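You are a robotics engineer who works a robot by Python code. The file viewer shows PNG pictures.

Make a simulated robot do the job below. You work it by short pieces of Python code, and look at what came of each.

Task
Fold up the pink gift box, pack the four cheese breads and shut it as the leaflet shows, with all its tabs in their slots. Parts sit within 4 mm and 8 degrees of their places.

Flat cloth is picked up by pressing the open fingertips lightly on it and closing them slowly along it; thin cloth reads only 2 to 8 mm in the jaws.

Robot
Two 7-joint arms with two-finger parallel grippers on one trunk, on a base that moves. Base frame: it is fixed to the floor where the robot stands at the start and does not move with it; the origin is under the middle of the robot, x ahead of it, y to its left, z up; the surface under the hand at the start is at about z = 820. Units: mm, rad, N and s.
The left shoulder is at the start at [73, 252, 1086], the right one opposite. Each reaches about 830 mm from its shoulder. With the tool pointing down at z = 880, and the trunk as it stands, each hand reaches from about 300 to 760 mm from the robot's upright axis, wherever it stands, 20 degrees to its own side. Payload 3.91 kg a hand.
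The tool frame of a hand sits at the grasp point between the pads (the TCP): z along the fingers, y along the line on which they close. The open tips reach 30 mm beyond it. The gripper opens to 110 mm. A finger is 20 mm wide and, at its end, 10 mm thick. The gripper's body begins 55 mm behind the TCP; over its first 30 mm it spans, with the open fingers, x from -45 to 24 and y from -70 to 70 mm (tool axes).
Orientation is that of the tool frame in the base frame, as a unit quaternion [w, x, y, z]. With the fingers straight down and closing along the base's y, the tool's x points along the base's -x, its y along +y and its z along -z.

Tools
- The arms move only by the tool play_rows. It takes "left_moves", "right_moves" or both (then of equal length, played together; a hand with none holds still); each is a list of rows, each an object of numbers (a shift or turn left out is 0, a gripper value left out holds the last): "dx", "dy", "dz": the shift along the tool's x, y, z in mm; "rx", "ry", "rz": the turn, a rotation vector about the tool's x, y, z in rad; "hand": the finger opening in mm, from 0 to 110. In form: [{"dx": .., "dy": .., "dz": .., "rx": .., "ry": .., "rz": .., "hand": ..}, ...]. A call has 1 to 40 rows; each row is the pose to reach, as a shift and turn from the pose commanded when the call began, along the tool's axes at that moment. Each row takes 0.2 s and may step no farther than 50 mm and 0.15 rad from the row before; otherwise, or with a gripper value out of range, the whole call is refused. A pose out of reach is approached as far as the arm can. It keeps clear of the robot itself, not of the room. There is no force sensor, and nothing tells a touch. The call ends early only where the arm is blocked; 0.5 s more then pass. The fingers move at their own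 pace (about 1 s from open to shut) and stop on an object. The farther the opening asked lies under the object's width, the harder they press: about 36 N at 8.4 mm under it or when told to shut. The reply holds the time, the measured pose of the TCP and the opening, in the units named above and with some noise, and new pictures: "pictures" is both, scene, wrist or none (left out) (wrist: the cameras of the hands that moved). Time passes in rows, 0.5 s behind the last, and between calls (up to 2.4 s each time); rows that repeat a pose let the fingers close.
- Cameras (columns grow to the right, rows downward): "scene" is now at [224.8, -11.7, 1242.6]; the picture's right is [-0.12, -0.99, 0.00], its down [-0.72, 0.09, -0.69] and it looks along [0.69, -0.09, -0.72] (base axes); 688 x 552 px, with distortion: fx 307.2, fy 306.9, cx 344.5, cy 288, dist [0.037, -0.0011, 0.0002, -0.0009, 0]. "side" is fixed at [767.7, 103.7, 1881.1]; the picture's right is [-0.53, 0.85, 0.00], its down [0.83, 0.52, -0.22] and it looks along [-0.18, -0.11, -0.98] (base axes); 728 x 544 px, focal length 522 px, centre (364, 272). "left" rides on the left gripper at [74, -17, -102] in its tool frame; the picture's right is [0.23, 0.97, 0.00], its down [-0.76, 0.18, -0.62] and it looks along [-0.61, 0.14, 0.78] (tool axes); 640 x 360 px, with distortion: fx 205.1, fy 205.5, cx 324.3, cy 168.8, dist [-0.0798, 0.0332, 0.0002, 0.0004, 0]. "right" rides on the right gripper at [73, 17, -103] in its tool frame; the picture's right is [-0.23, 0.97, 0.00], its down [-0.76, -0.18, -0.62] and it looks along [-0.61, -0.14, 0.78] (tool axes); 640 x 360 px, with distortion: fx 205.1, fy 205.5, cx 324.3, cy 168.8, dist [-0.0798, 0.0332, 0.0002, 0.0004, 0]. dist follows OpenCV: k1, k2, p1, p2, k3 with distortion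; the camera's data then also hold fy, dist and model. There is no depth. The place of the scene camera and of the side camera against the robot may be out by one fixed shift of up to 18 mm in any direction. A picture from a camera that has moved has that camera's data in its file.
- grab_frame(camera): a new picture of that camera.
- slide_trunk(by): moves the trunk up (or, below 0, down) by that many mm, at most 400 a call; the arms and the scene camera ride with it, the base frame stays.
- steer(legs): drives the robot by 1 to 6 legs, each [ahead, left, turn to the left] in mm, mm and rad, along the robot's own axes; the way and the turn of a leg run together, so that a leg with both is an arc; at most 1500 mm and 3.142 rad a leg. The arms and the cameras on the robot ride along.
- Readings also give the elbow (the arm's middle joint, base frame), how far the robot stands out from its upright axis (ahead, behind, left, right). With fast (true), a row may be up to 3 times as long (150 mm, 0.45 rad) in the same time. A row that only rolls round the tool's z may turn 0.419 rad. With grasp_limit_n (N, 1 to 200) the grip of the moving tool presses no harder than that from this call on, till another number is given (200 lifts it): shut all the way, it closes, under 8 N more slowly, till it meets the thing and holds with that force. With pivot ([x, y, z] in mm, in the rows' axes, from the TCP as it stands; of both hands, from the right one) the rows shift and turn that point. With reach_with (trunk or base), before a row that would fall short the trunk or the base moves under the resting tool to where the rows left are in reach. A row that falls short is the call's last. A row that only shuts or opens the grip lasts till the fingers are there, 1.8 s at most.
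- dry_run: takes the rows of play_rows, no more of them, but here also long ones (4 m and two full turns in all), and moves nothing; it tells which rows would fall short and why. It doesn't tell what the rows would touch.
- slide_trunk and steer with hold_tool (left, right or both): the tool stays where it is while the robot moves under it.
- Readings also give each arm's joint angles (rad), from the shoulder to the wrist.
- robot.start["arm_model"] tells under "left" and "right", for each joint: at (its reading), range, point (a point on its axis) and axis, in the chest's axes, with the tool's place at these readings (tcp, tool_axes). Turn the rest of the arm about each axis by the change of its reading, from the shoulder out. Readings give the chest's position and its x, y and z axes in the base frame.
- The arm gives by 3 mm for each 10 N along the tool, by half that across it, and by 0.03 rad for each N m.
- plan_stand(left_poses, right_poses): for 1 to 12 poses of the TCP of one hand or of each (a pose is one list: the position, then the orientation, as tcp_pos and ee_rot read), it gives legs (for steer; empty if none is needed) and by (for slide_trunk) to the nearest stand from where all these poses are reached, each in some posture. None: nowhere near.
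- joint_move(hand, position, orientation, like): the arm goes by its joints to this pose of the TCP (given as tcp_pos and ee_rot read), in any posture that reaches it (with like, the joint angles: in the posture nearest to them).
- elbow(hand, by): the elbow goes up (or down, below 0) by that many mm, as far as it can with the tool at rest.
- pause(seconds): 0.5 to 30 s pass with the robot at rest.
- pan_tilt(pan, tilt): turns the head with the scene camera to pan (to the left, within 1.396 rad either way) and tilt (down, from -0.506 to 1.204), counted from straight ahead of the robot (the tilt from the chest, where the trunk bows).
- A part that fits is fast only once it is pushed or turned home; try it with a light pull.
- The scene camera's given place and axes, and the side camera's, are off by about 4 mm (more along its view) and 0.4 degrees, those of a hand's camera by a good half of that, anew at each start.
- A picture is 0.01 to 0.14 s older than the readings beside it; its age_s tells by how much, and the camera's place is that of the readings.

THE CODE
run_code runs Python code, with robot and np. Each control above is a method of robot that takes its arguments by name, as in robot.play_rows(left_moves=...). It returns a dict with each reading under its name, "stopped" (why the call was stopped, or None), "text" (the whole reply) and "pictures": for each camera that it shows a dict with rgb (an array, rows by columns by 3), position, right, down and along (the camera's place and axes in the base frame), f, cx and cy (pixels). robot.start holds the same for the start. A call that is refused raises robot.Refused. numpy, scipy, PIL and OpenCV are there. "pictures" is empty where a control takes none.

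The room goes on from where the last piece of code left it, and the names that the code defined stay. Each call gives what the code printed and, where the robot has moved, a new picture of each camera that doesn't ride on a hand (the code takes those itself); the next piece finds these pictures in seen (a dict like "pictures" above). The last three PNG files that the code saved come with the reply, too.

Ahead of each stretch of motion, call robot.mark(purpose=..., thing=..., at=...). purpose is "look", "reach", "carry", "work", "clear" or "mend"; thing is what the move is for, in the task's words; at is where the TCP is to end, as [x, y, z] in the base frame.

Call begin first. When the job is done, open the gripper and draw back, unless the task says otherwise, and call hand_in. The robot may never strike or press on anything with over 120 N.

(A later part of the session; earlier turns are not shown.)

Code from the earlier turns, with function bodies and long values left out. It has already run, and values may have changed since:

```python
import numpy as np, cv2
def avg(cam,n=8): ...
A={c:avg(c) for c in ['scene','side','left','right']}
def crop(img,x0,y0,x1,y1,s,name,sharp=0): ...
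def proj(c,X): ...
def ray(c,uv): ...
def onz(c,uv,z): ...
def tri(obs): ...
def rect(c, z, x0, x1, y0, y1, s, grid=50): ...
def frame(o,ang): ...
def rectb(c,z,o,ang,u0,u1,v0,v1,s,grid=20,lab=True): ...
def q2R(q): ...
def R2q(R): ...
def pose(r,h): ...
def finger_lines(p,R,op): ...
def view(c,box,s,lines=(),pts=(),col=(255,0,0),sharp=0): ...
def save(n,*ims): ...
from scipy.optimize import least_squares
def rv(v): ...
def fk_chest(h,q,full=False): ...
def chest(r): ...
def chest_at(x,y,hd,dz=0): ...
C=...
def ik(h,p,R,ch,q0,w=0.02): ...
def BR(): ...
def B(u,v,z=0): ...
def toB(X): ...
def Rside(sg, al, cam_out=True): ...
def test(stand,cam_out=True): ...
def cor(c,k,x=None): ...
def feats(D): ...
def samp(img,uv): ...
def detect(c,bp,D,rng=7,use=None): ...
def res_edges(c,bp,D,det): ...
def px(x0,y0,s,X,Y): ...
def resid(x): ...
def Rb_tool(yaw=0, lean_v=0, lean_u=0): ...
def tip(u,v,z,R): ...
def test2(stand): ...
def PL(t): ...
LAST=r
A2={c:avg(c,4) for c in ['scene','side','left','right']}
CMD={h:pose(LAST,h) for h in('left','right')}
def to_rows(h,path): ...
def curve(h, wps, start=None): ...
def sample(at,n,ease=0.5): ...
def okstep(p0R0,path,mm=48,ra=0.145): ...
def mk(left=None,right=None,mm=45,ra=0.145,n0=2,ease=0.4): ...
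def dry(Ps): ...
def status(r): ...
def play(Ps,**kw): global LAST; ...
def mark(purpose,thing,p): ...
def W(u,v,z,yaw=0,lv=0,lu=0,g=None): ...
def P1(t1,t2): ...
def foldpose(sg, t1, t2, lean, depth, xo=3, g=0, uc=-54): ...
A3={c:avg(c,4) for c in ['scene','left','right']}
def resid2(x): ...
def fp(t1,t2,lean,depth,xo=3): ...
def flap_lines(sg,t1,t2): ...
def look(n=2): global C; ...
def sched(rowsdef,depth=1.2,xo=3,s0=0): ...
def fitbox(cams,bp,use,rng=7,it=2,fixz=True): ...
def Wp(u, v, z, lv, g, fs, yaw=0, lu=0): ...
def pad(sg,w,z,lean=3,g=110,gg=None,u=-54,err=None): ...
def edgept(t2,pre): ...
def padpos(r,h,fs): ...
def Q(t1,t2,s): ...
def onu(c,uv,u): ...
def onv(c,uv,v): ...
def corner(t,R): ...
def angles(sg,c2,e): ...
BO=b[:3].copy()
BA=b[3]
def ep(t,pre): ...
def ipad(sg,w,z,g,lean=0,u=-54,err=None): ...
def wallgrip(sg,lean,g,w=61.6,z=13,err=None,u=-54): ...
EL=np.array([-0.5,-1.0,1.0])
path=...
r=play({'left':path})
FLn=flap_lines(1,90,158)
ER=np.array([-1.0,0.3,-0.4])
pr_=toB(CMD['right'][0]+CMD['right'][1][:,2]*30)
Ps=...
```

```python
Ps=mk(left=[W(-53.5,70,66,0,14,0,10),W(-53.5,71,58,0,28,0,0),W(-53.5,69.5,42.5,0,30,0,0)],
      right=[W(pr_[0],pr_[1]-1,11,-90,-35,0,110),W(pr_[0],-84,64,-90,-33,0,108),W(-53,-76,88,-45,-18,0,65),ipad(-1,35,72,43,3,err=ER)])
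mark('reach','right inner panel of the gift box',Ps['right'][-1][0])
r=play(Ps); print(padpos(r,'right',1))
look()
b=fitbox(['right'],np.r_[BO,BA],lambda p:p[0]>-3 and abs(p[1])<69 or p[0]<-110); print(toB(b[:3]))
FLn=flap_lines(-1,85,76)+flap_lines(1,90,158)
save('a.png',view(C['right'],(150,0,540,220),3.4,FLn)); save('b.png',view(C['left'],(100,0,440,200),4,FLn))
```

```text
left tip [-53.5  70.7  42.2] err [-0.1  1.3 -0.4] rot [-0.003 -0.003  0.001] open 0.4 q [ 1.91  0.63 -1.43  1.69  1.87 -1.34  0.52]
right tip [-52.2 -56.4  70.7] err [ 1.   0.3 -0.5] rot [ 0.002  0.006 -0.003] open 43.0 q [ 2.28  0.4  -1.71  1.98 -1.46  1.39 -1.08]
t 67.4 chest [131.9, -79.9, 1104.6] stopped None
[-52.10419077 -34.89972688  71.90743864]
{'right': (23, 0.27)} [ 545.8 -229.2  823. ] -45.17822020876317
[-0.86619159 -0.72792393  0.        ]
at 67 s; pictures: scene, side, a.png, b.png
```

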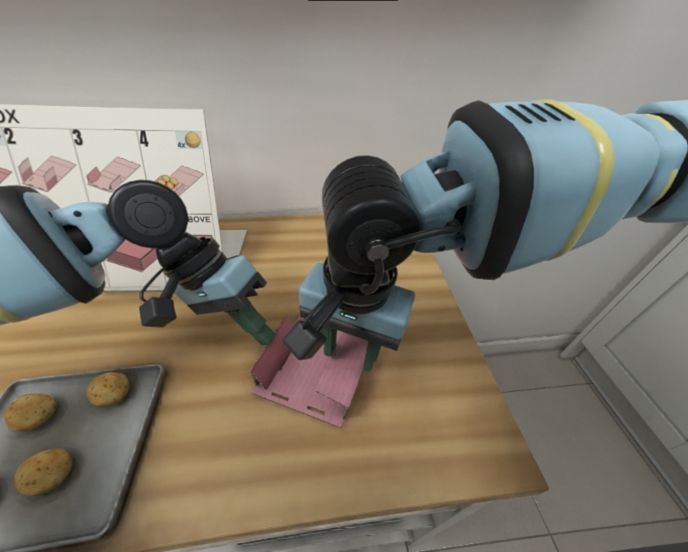

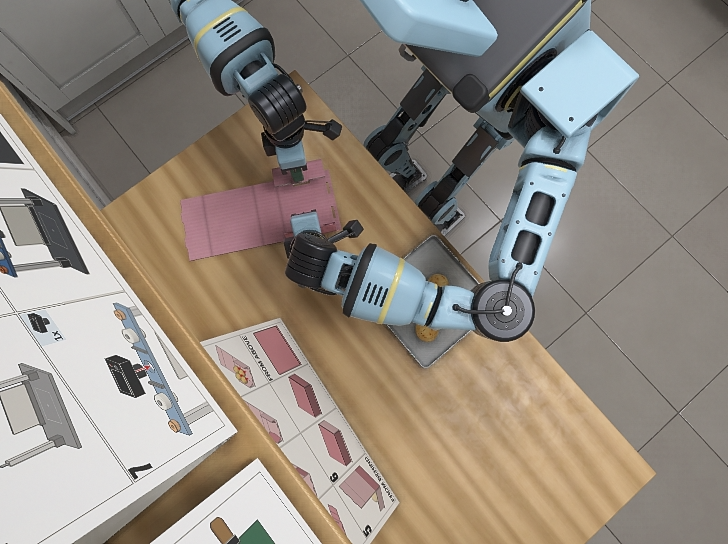

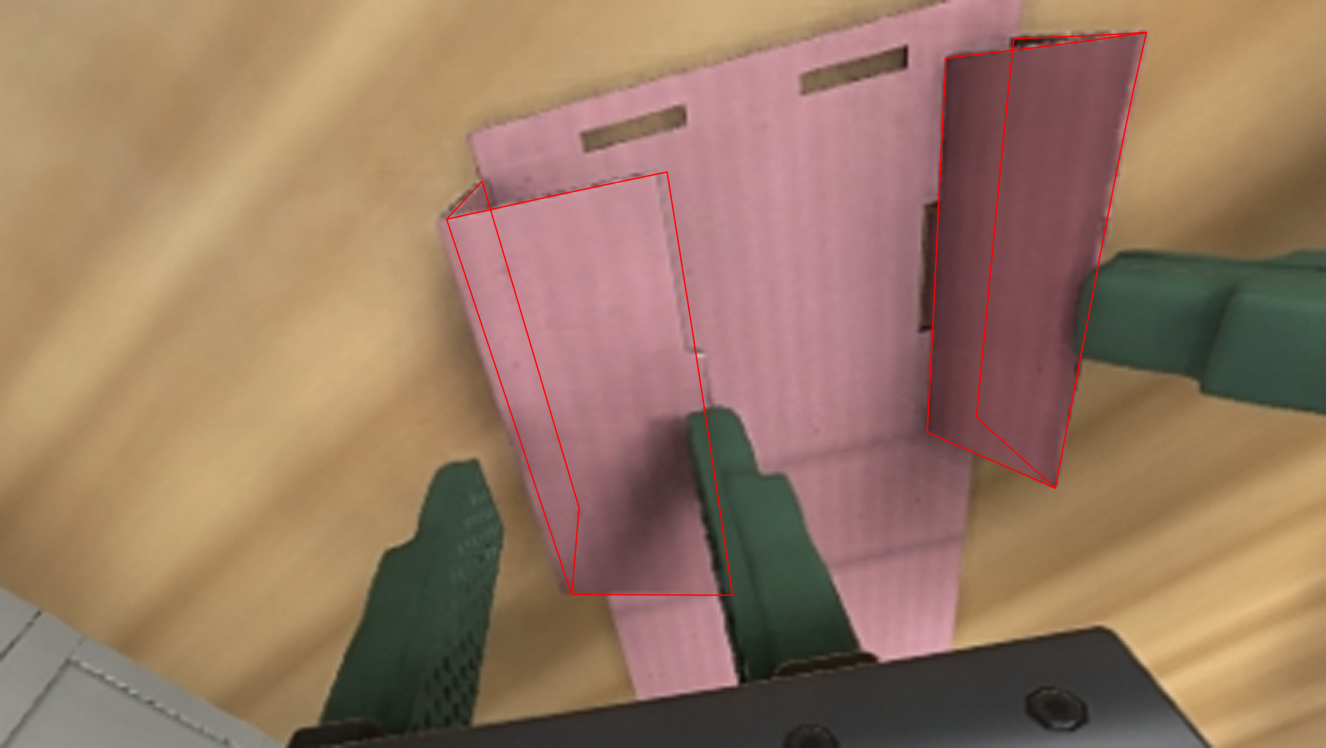

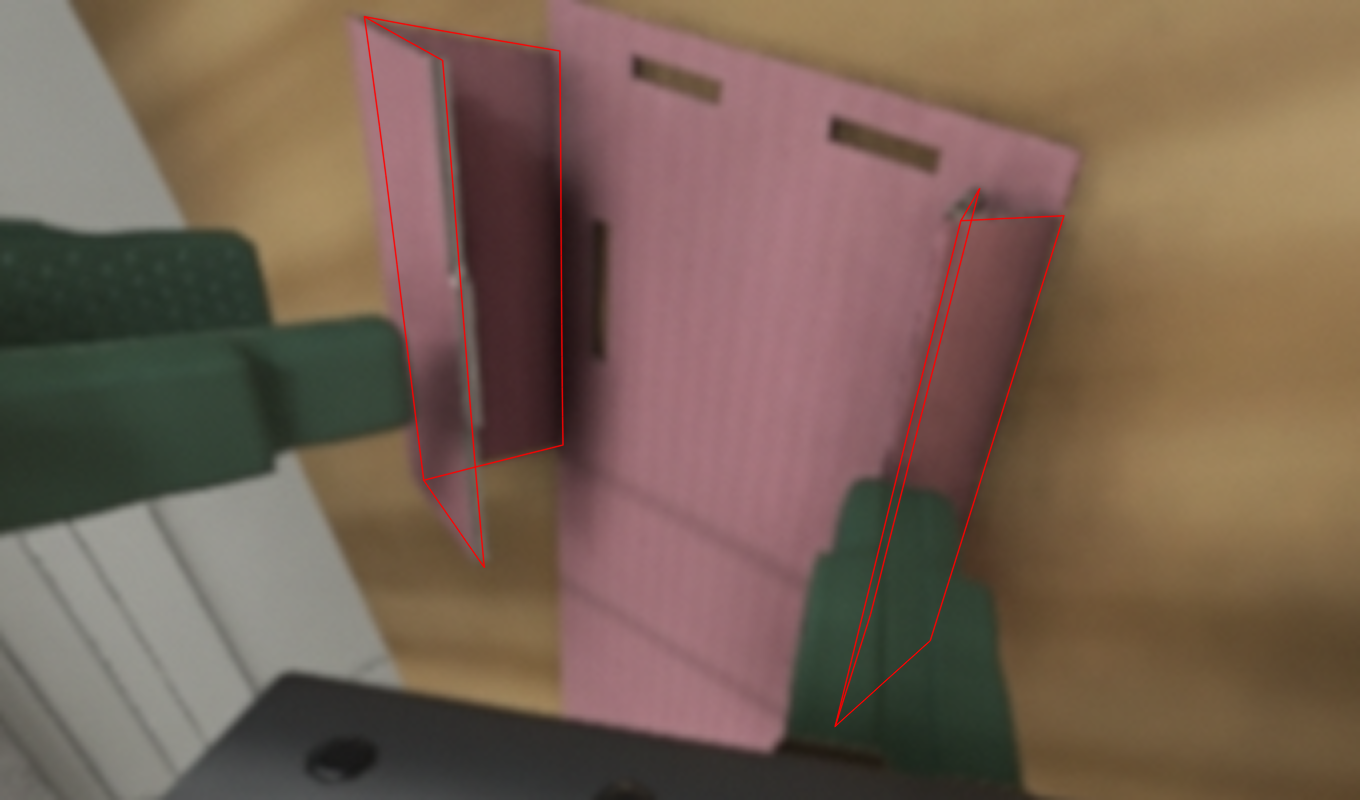

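```python
ER=np.array([0.5,0.8,-0.5])
pts=[(35,69,43,3),(35,61,43,3),(34,53,44,4),(33,45,45,5),(34,37,43,6),(37.5,29,38,7),(42,22.5,32,7),(47,18,26,7),(52,15.5,20,7),(56.3,14.6,14,7),(56.3,14.6,14,7)]
path=[ipad(-1,w,z,g,l,u=-54.5,err=ER) for w,z,g,l in pts]
hl=W(-53.5,69.5,39.3,0,30,0,0)
mark('work','right inner panel of the gift box',path[-1][0])
r=play({'right':path,'left':[hl]*len(path)}); print(padpos(r,'right',1),padpos(r,'right',-1))
look()
save('a.png',view(C['right'],(200,0,440,180),5.5)); save('b.png',view(C['left'],(180,0,400,160),6))
```

```text
left tip [-53.5  70.9  41.8] err [-0.1  1.6  2.4] rot [-0.007 -0.002  0.003] open 0.4 q [ 1.91  0.63 -1.42  1.69  1.88 -1.34  0.52]
right tip [-56.2 -63.5  16.2] err [-1.3  0.3  1.9] rot [ 0.009 -0.001 -0.   ] open 14.7 q [ 2.2   0.45 -1.8   2.06 -1.65  1.25 -1.03]
t 69.7 chest [132.5, -79.4, 1104.6] stopped None
[-56.21696281 -56.1892931   17.11560173] [-56.21865667 -70.76360756  15.1974372 ]
at 70 s; pictures: scene, side, a.png, b.png
```

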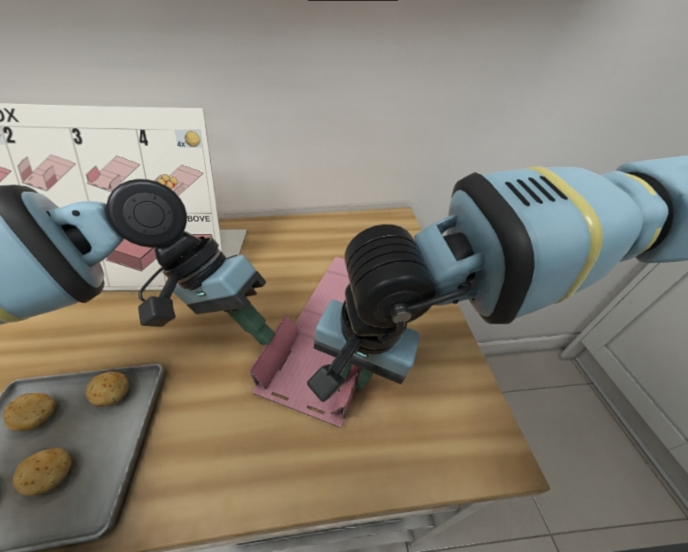

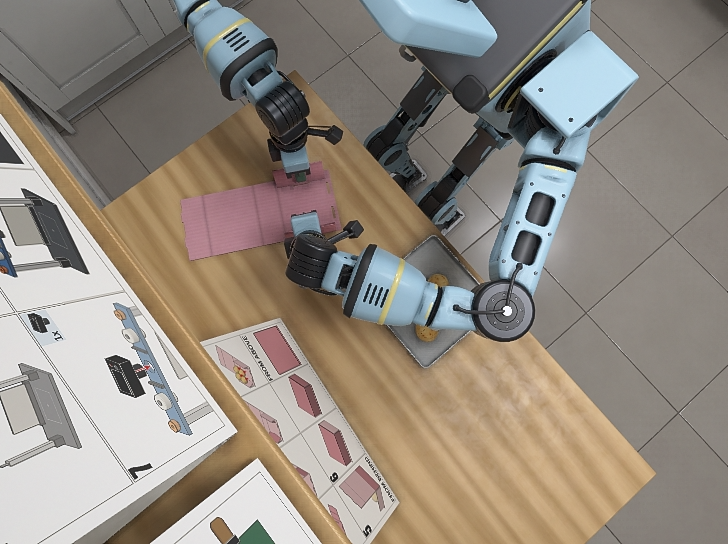

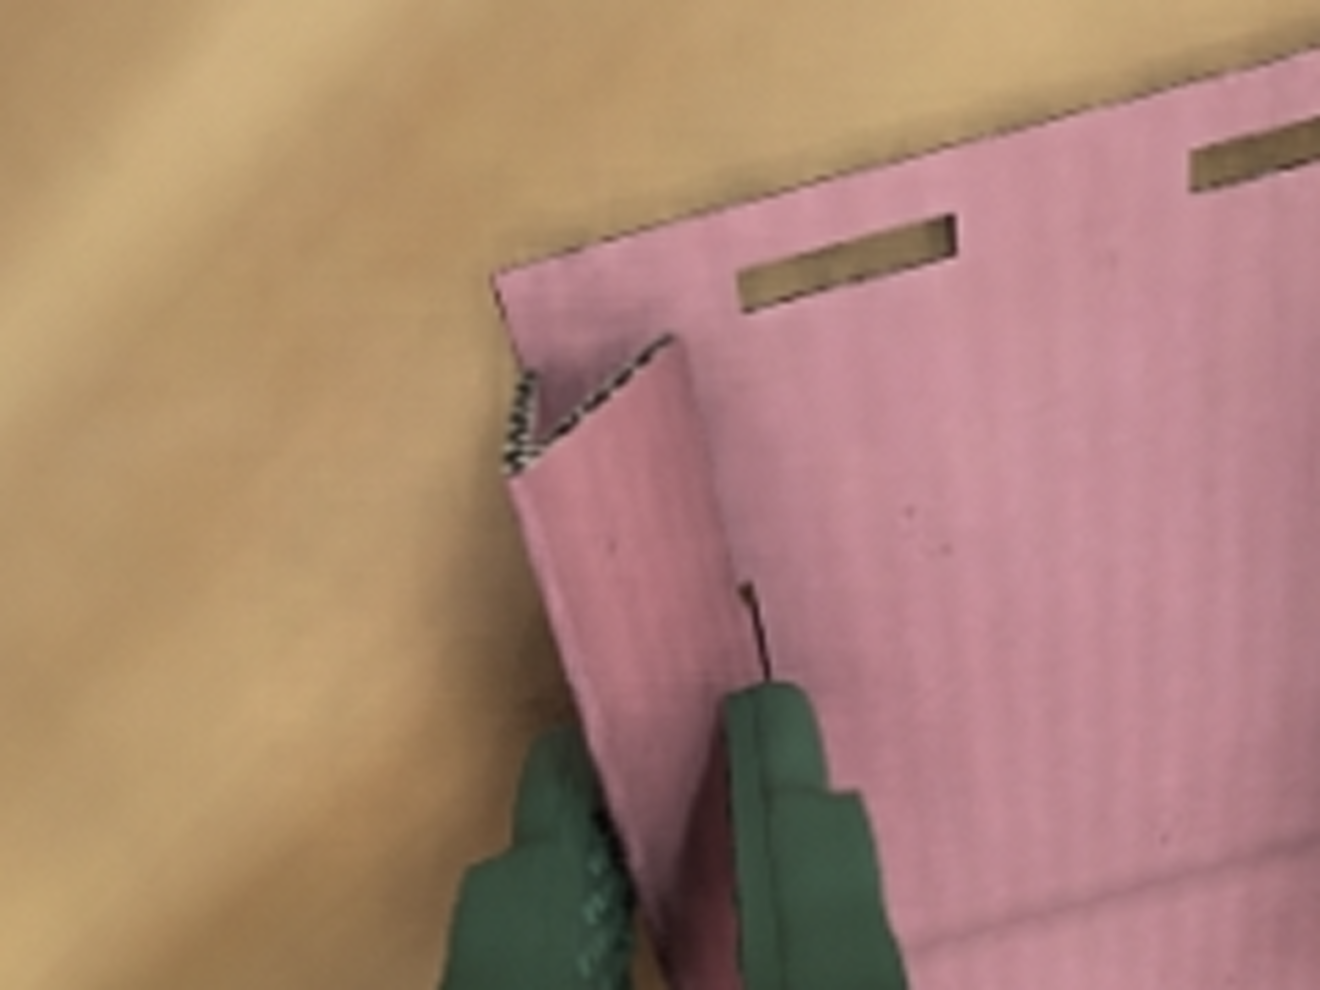

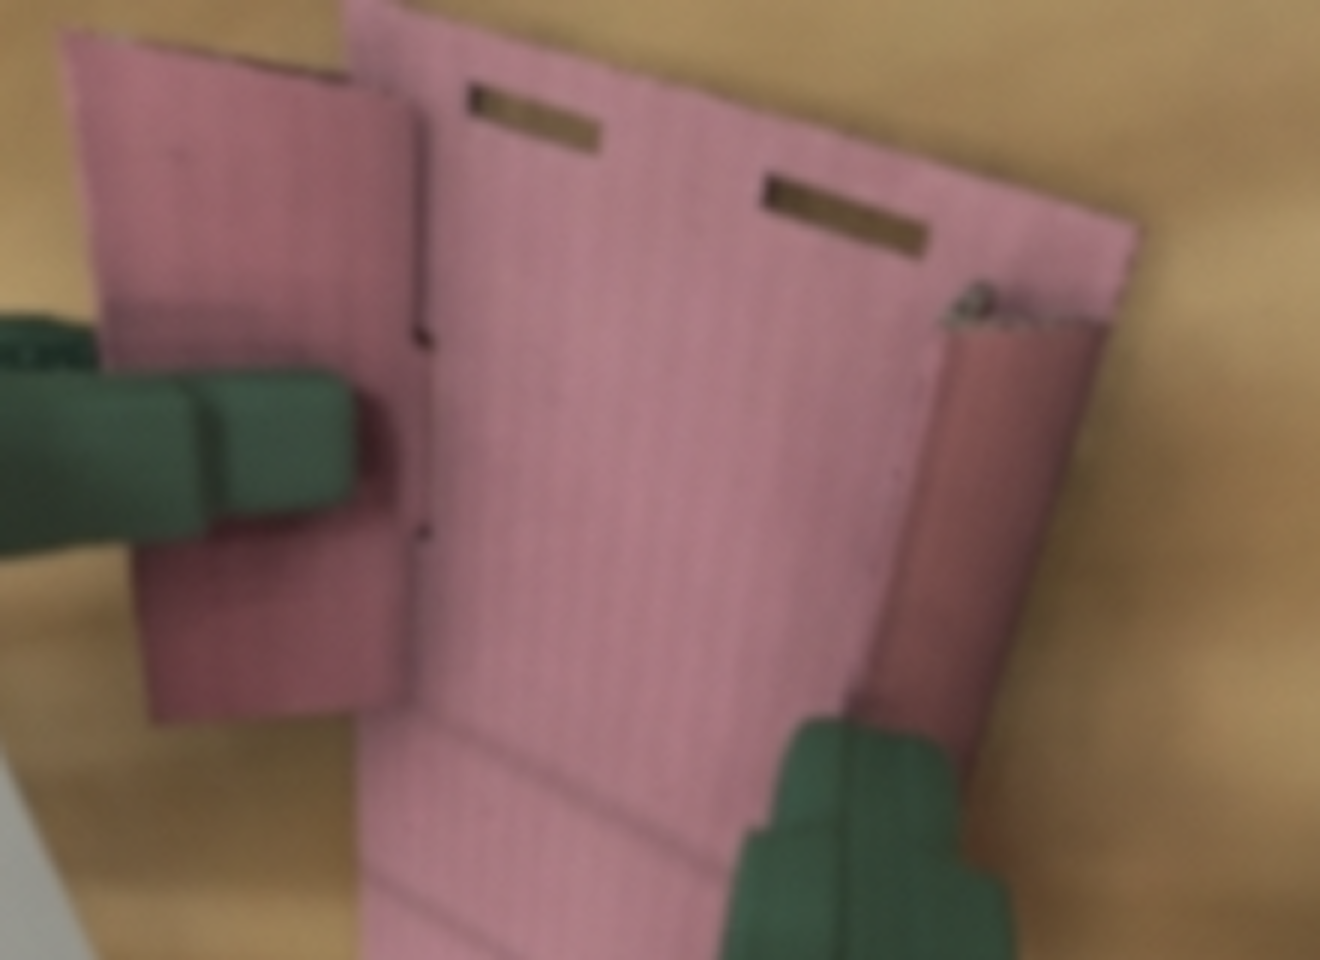

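```python
ER=np.array([-1.0,0.5,0.0])
path=[wallgrip(-1,l,g,w=w,z=z,err=ER,u=-56) for l,g,w,z in((5,14,62,15.4),(2.5,11,63,15),(-0.5,11,63,14.3),(-2.5,11,63,13.6))]
mark('work','right tab into its slot',path[-1][0])
r=play({'right':path}); print(padpos(r,'right',1),padpos(r,'right',-1))
look()
save('a.png',view(C['right'],(200,0,440,180),5.5)); save('b.png',view(C['left'],(180,0,400,160),6))
```

```text
left tip [-53.6  71.   41.7] err [-0.1  1.6  2.3] rot [-0.005 -0.001  0.003] open 0.4 q [ 1.91  0.63 -1.42  1.69  1.87 -1.34  0.52]
right tip [-56.3 -63.6  15.4] err [-1.3 -1.1  2.1] rot [0.011 0.001 0.003] open 13.6 q [ 2.21  0.34 -1.8   1.94 -1.52  1.38 -1.08]
t 70.8 chest [132.2, -79.4, 1104.6] stopped None
[-56.3097699  -56.84959281  15.19142213] [-56.26580584 -70.44207261  15.64148884]
at 71 s; pictures: scene, side, a.png, b.png
```

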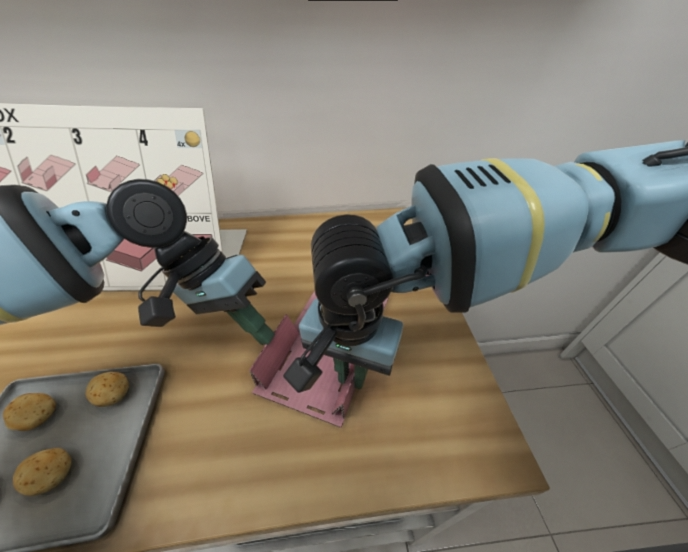

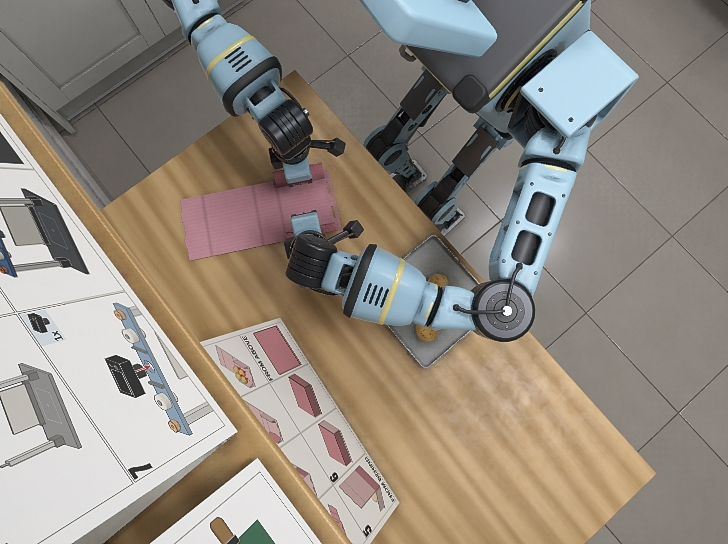

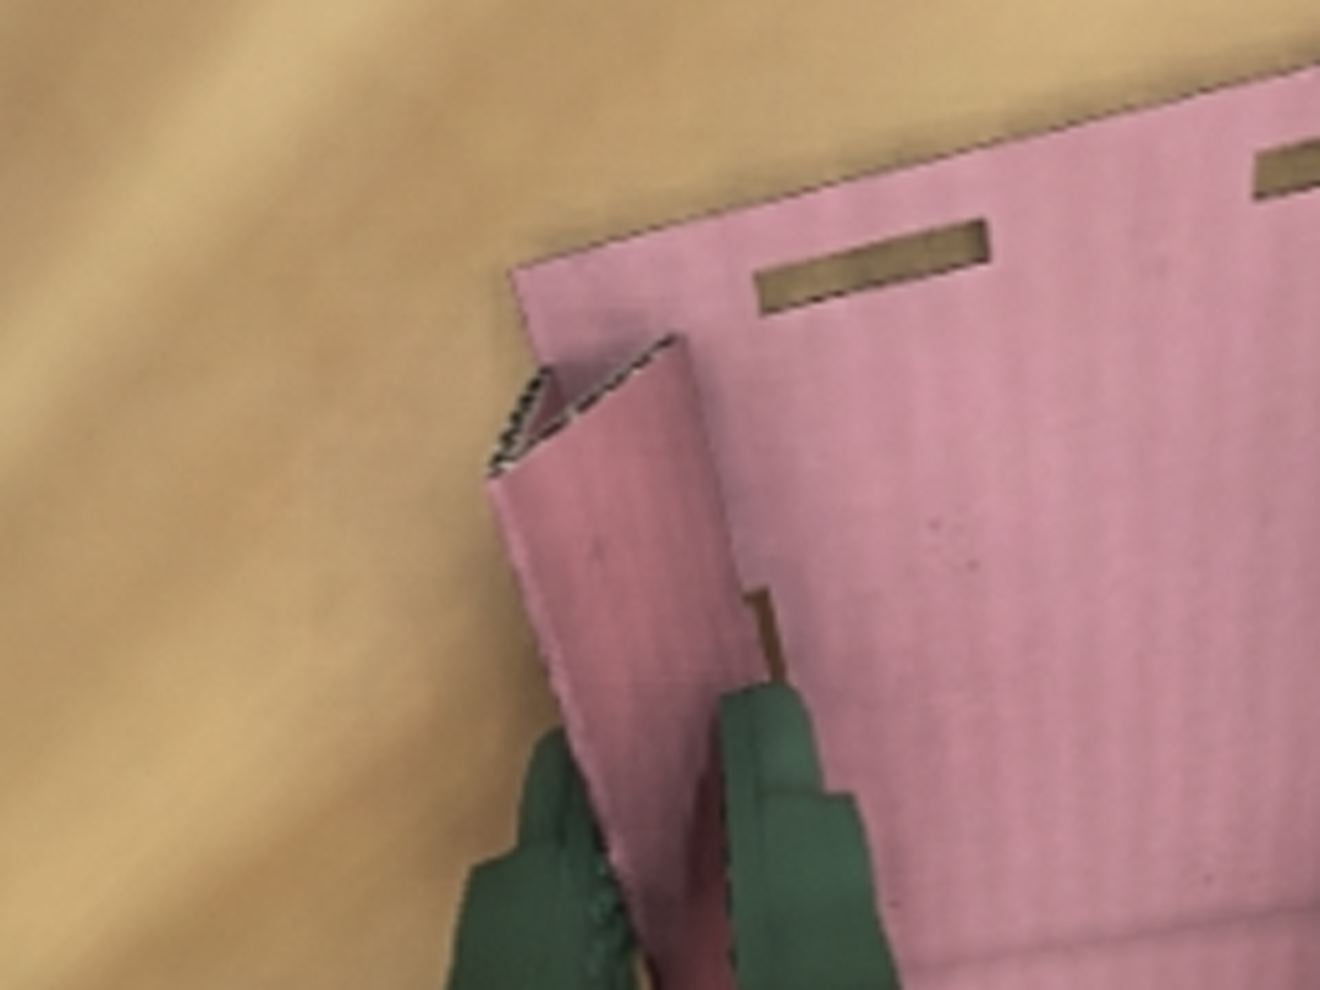

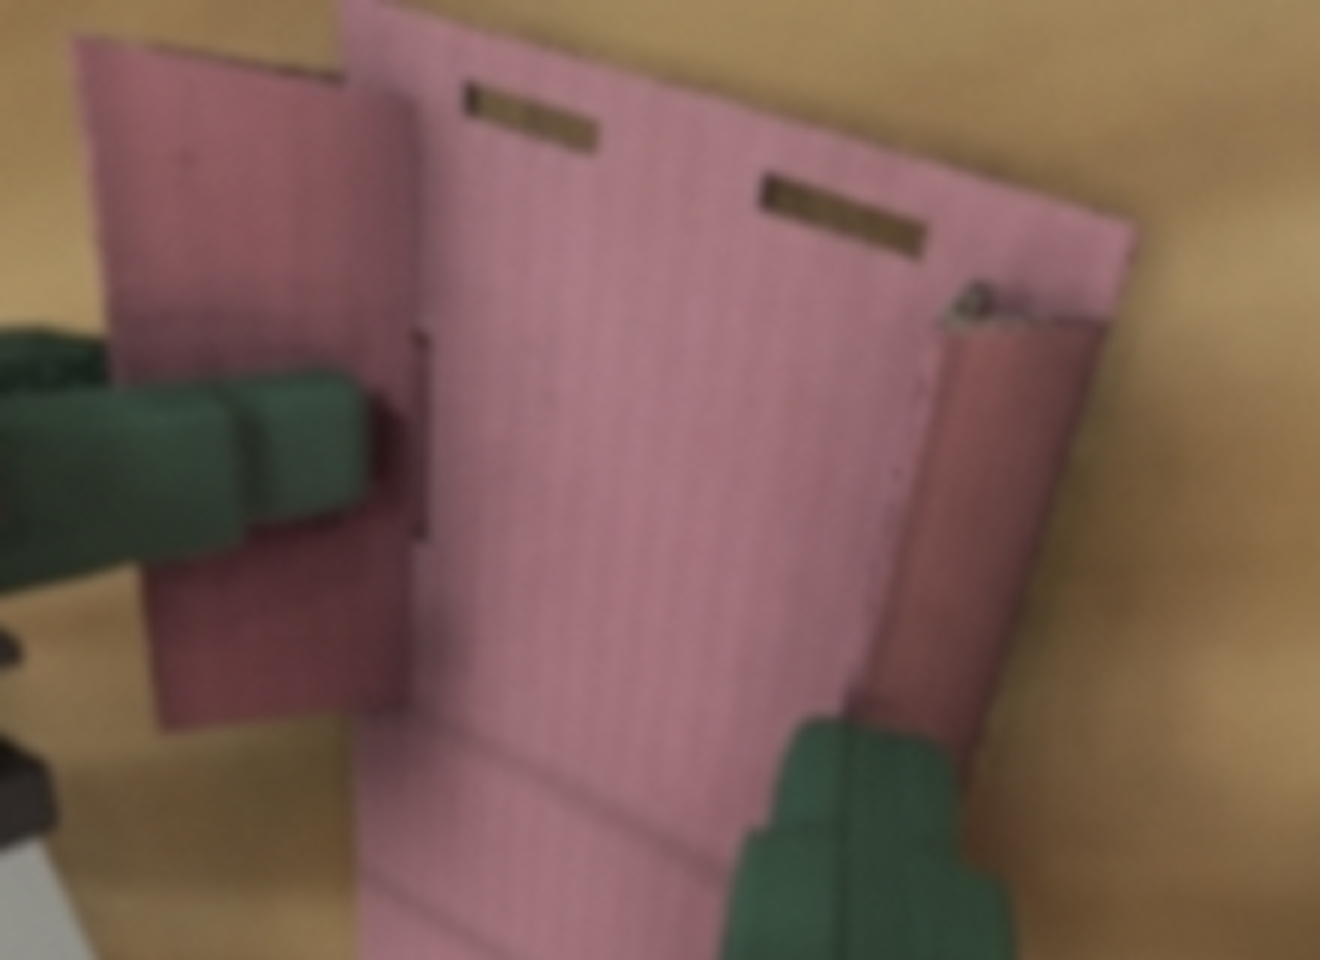

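```python
def breadmask(img):
    f=img.astype(float); hsv=cv2.cvtColor(img,cv2.COLOR_RGB2HSV); return hsv[...,1]
views=[('side',A['side']),('scene',A['scene']),('left',A['left']),('right',A['right']),('scene',A2['scene']),('left',A2['left']),('scene',A3['scene'])]
views=[(k,cor(c,k)) for k,c in views]
guess=[(607,151,842),(597,66,842),(521,194,842),(518,125,842)]
def outline(c,X,r=21):
    d=X-c['position']; d/=np.linalg.norm(d); a=np.cross(d,[0,0,1.]); a/=np.linalg.norm(a); b=np.cross(a,d)
    out=[]; ts=np.arange(10,31,0.25)
    for an in np.linspace(0,2*np.pi,32,endpoint=False):
        e=a*np.cos(an)+b*np.sin(an); uv=proj(c,X+ts[:,None]*e); H,W_=c['rgb'].shape[:2]
        if uv.min()<1 or uv[:,0].max()>W_-2 or uv[:,1].max()>H-2: continue
        p=samp(c['rgb'],uv); s=(p[:,0]-p[:,2]); sat=s/p[:,0]
        if sat[0]<0.3 or sat[-1]>0.15 or (p[:,1]-p[:,0]).max()>12: continue
        j=np.argmax(sat<0.5*(sat[:8].mean()+sat[-4:].mean())); out.append(ray(c,uv[j]))
    return out
BRD=[]
for g in guess:
    x=np.r_[g,21,20.]
    for it in range(3):
        O=[(c['position'],d) for k,c in views for d in outline(c,x[:3])]
        Pp=np.array([o[0] for o in O]); Dd=np.array([o[1] for o in O])
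        def f(x):
            Sx=np.array([1,1,x[3]/x[4]]); p=(Pp-x[:3])*Sx; d=Dd*Sx; d/=np.linalg.norm(d,axis=1)[:,None]
            return np.linalg.norm(np.cross(p,d),axis=1)-x[3]
        s=least_squares(f,x,loss='soft_l1'); x=s.x
    print(np.round(x,1),len(O),np.round(np.std(s.fun),2)); BRD.append(x)
save('a.png',view(A['scene'],(140,265,320,395),7)); save('b.png',view(A2['left'],(0,0,640,220),2)); save('c.png',view(A['side'],(355,228,505,375),7))
```

```text
[604.6 160.3 839.8  23.   23.2] 206 0.92
[595.9  75.4 840.3  23.2  23.6] 170 0.92
[520.4 202.4 839.4  22.9  23.5] 142 0.7
[515.8 133.3 839.8  23.   23.3] 210 1.02
at 71 s; pictures: a.png, b.png, c.png
```

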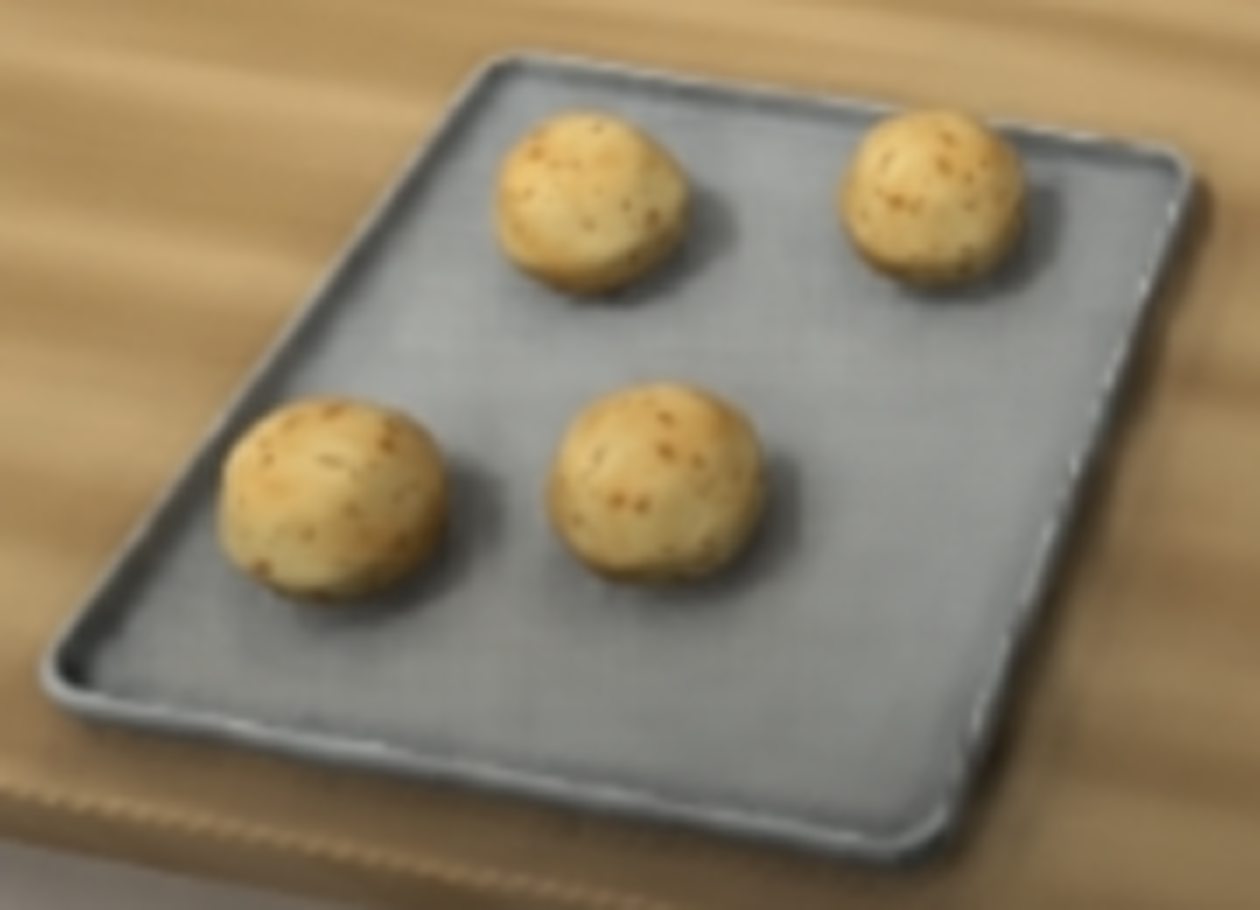

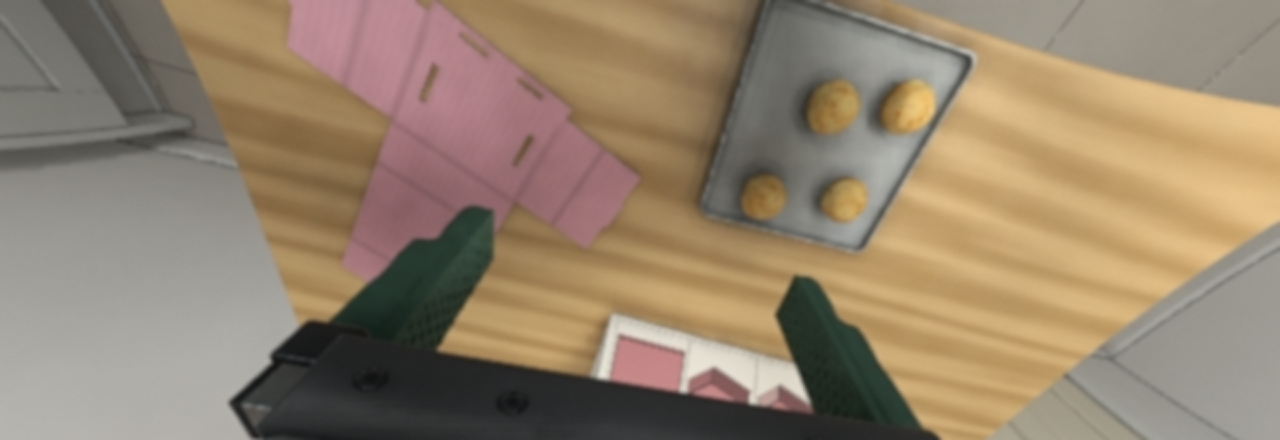

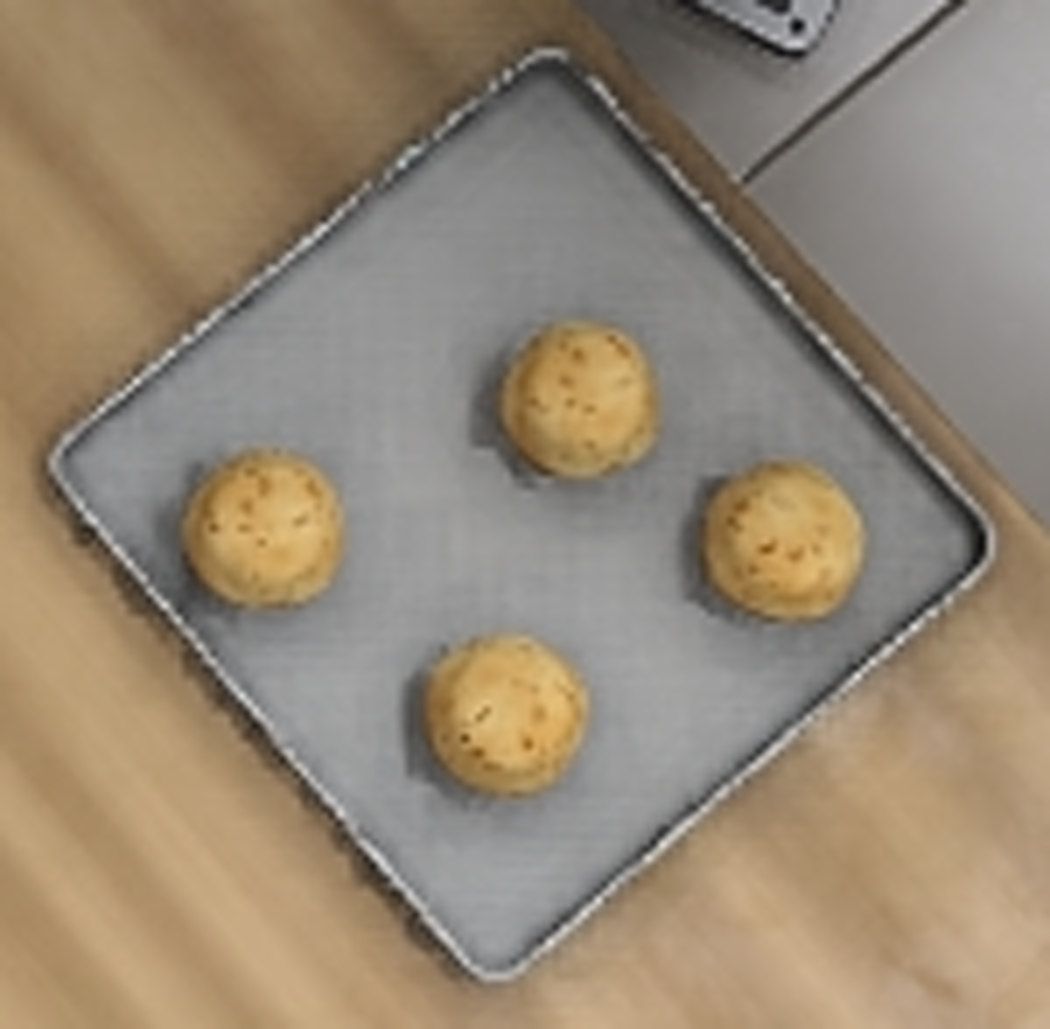

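```python
ch=chest(LAST)
q=np.array(LAST['right_joint angles'])
for t in [(220,0,-2,0,0,0),(220,0,30,0,0,0),(165,0,50,0,0,0),(100,0,90,0,0,0),(15,0,115,0,0,0),(-80,0,60,0,0,0)]:
    p,R,_=W(*t); q,ep_,er,mg=ik('right',p,R,ch,q); print(t,round(ep_),round(mg,2),np.round(q,2))
dry({'right':[W(-54,-63,90,0,0,0,30),W(100,0,60,0,0,0,100),W(220,0,30,0,0,0,100),W(220,0,-2,0,0,0,100),W(165,0,50,0,0,0,100)],'left':[W(-54,90,60,0,40,0,0)]*5})
q=np.array(LAST['left_joint angles'])
for x in BRD:
    for yaw in(-90,-45,0,45,90):
        R=Rb_tool(yaw); qq,ep_,er,mg=ik('left',x[:3]+[0,0,27],R,ch,q); print(np.round(x[:2]),yaw,round(ep_),round(mg,2),np.round(qq,2))
```

```text
(220, 0, -2, 0, 0, 0) 0 0.42 [ 2.05  0.02 -1.74  0.5  -1.45  1.45 -2.18]
(220, 0, 30, 0, 0, 0) 0 0.44 [ 2.1   0.04 -1.73  0.53 -1.43  1.5  -2.17]
(165, 0, 50, 0, 0, 0) 0 0.52 [ 2.17  0.19 -1.73  0.99 -1.44  1.49 -1.87]
(100, 0, 90, 0, 0, 0) 0 0.48 [ 2.25  0.25 -1.7   1.29 -1.4   1.53 -1.64]
(15, 0, 115, 0, 0, 0) 0 0.47 [ 2.32  0.26 -1.67  1.56 -1.36  1.53 -1.37]
(-80, 0, 60, 0, 0, 0) 0 0.58 [ 2.26  0.18 -1.71  1.79 -1.44  1.43 -1.07]
every row is in reach
[605. 160.] -90 0 0.45 [ 1.94  1.3  -1.51  2.07  1.49 -1.51 -1.29]
[605. 160.] -45 0 0.45 [ 1.93  1.3  -1.5   2.07  1.49 -1.51 -0.51]
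[605. 160.] 0 0 0.45 [ 1.92  1.3  -1.49  2.07  1.49 -1.51  0.28]
[605. 160.] 45 0 0.45 [ 1.92  1.3  -1.48  2.07  1.49 -1.52  1.06]
[605. 160.] 90 0 0.45 [ 1.91  1.3  -1.47  2.07  1.49 -1.52  1.85]
[596.  75.] -90 0 0.45 [ 1.99  1.08 -1.57  2.07  1.49 -1.52 -1.07]
[596.  75.] -45 0 0.44 [ 1.98  1.08 -1.55  2.07  1.48 -1.53 -0.28]
[596.  75.] 0 0 0.44 [ 1.97  1.08 -1.53  2.07  1.48 -1.53  0.5 ]
[596.  75.] 45 0 0.44 [ 1.95  1.08 -1.52  2.07  1.48 -1.54  1.29]
[596.  75.] 90 0 0.44 [ 1.94  1.08 -1.5   2.07  1.47 -1.55  2.07]
[520. 202.] -90 0 0.15 [ 1.86  1.57 -1.47  2.36  1.47 -1.47 -1.26]
[520. 202.] -45 0 0.15 [ 1.86  1.57 -1.47  2.36  1.47 -1.47 -0.48]
[520. 202.] 0 0 0.15 [ 1.86  1.57 -1.47  2.36  1.47 -1.47  0.31]
[520. 202.] 45 0 0.15 [ 1.86  1.57 -1.47  2.36  1.47 -1.47  1.09]
[520. 202.] 90 0 0.15 [ 1.86  1.57 -1.47  2.36  1.47 -1.47  1.88]
[516. 133.] -90 0 0.13 [ 1.91  1.35 -1.51  2.39  1.45 -1.52 -1.02]
[516. 133.] -45 0 0.13 [ 1.9   1.35 -1.5   2.39  1.45 -1.52 -0.23]
[516. 133.] 0 0 0.13 [ 1.89  1.35 -1.49  2.39  1.45 -1.52  0.55]
[516. 133.] 45 0 0.13 [ 1.88  1.35 -1.48  2.39  1.45 -1.52  1.34]
[516. 133.] 90 0 0.13 [ 1.87  1.35 -1.47  2.39  1.45 -1.52  2.12]
at 71 s; pictures: scene, side
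```

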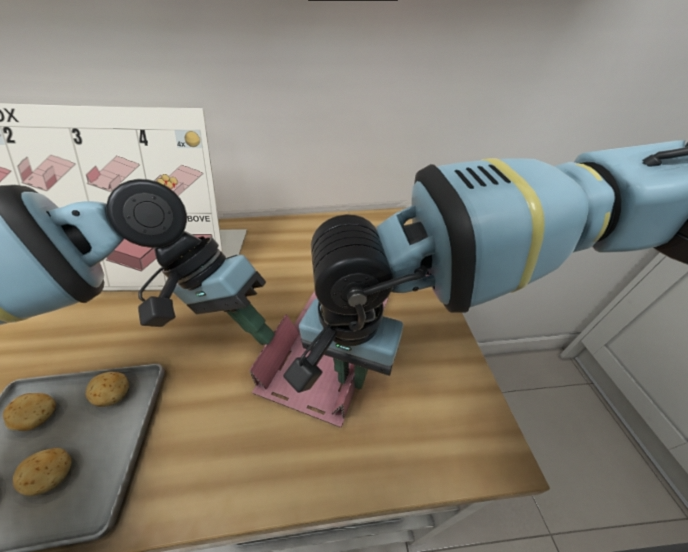

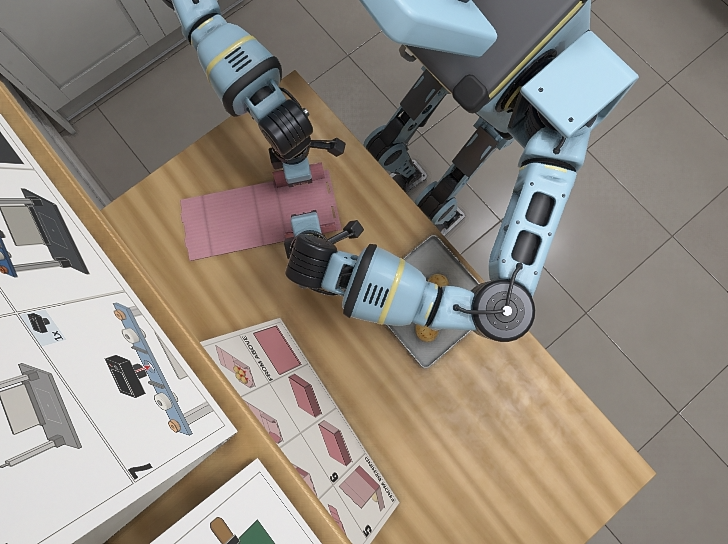

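```python
Rbr=Rb_tool(-45)
def over(x,y,ztip,g): return (np.array([x,y,ztip+30.]),Rbr,g)
ER=np.array([-1.0,0.3,0.0])
r=play({'right':[wallgrip(-1,-1.5,20,w=62.5,z=15.5,err=ER,u=-56),wallgrip(-1,-0.5,30,w=61,z=19,err=ER,u=-56)]}) if False else None
b1=BRD[1]
mark('reach','first cheese bread',over(b1[0],b1[1],880,60)[0])
# right: open first, then lift and go; left: lift off the ridge and go
PsR=[wallgrip(-1,-1.5,22,w=62.5,z=15.5,err=ER,u=-56),wallgrip(-1,-0.5,32,w=61,z=18,err=ER,u=-56)]
PsL=[CMD['left']+(0,),W(-53.5,69.5,46,0,30,0,0)]
atR=curve('right',[W(-50,-61,62,0,0,0,36),W(60,-45,85,0,0,0,70),W(212,0,40,0,0,0,100)],start=PsR[-1])
atL=curve('left',[W(-58,95,72,-5,24,0,20),over(b1[0]-8,b1[1]-30,897,60),over(b1[0],b1[1],880,60)],start=PsL[-1])
for n in range(4,40):
    a,b_=sample(atR,n,0.4),sample(atL,n,0.4)
    if okstep(PsR[-1][:2],a) and okstep(PsL[-1][:2],b_): break
Ps={'right':PsR+a,'left':PsL+b_}; print(n); dry(Ps)
r=play(Ps)
look()
save('a.png',view(C['left'],(0,0,640,230),2)); save('b.png',view(C['scene'],(220,290,400,440),6,flap_lines(1,90,159)+flap_lines(-1,90,159))); save('c.png',view(C['right'],(0,0,640,230),2))
```

```text
12
every row is in reach
left tip [-183.6  248.    55.3] err [ 1.1  0.6 -1.7] rot [ 0.    -0.002 -0.   ] open 59.8 q [ 2.01  1.08 -1.47  2.07  1.55 -1.61 -0.28]
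right tip [208.8   1.   39.8] err [-3.   1.  -0.2] rot [0.001 0.007 0.004] open 99.8 q [ 2.11  0.08 -1.71  0.65 -1.45  1.5  -2.1 ]
t 75.0 chest [131.5, -80.9, 1109.5] stopped None
at 75 s; pictures: scene, side, a.png, b.png, c.png
```

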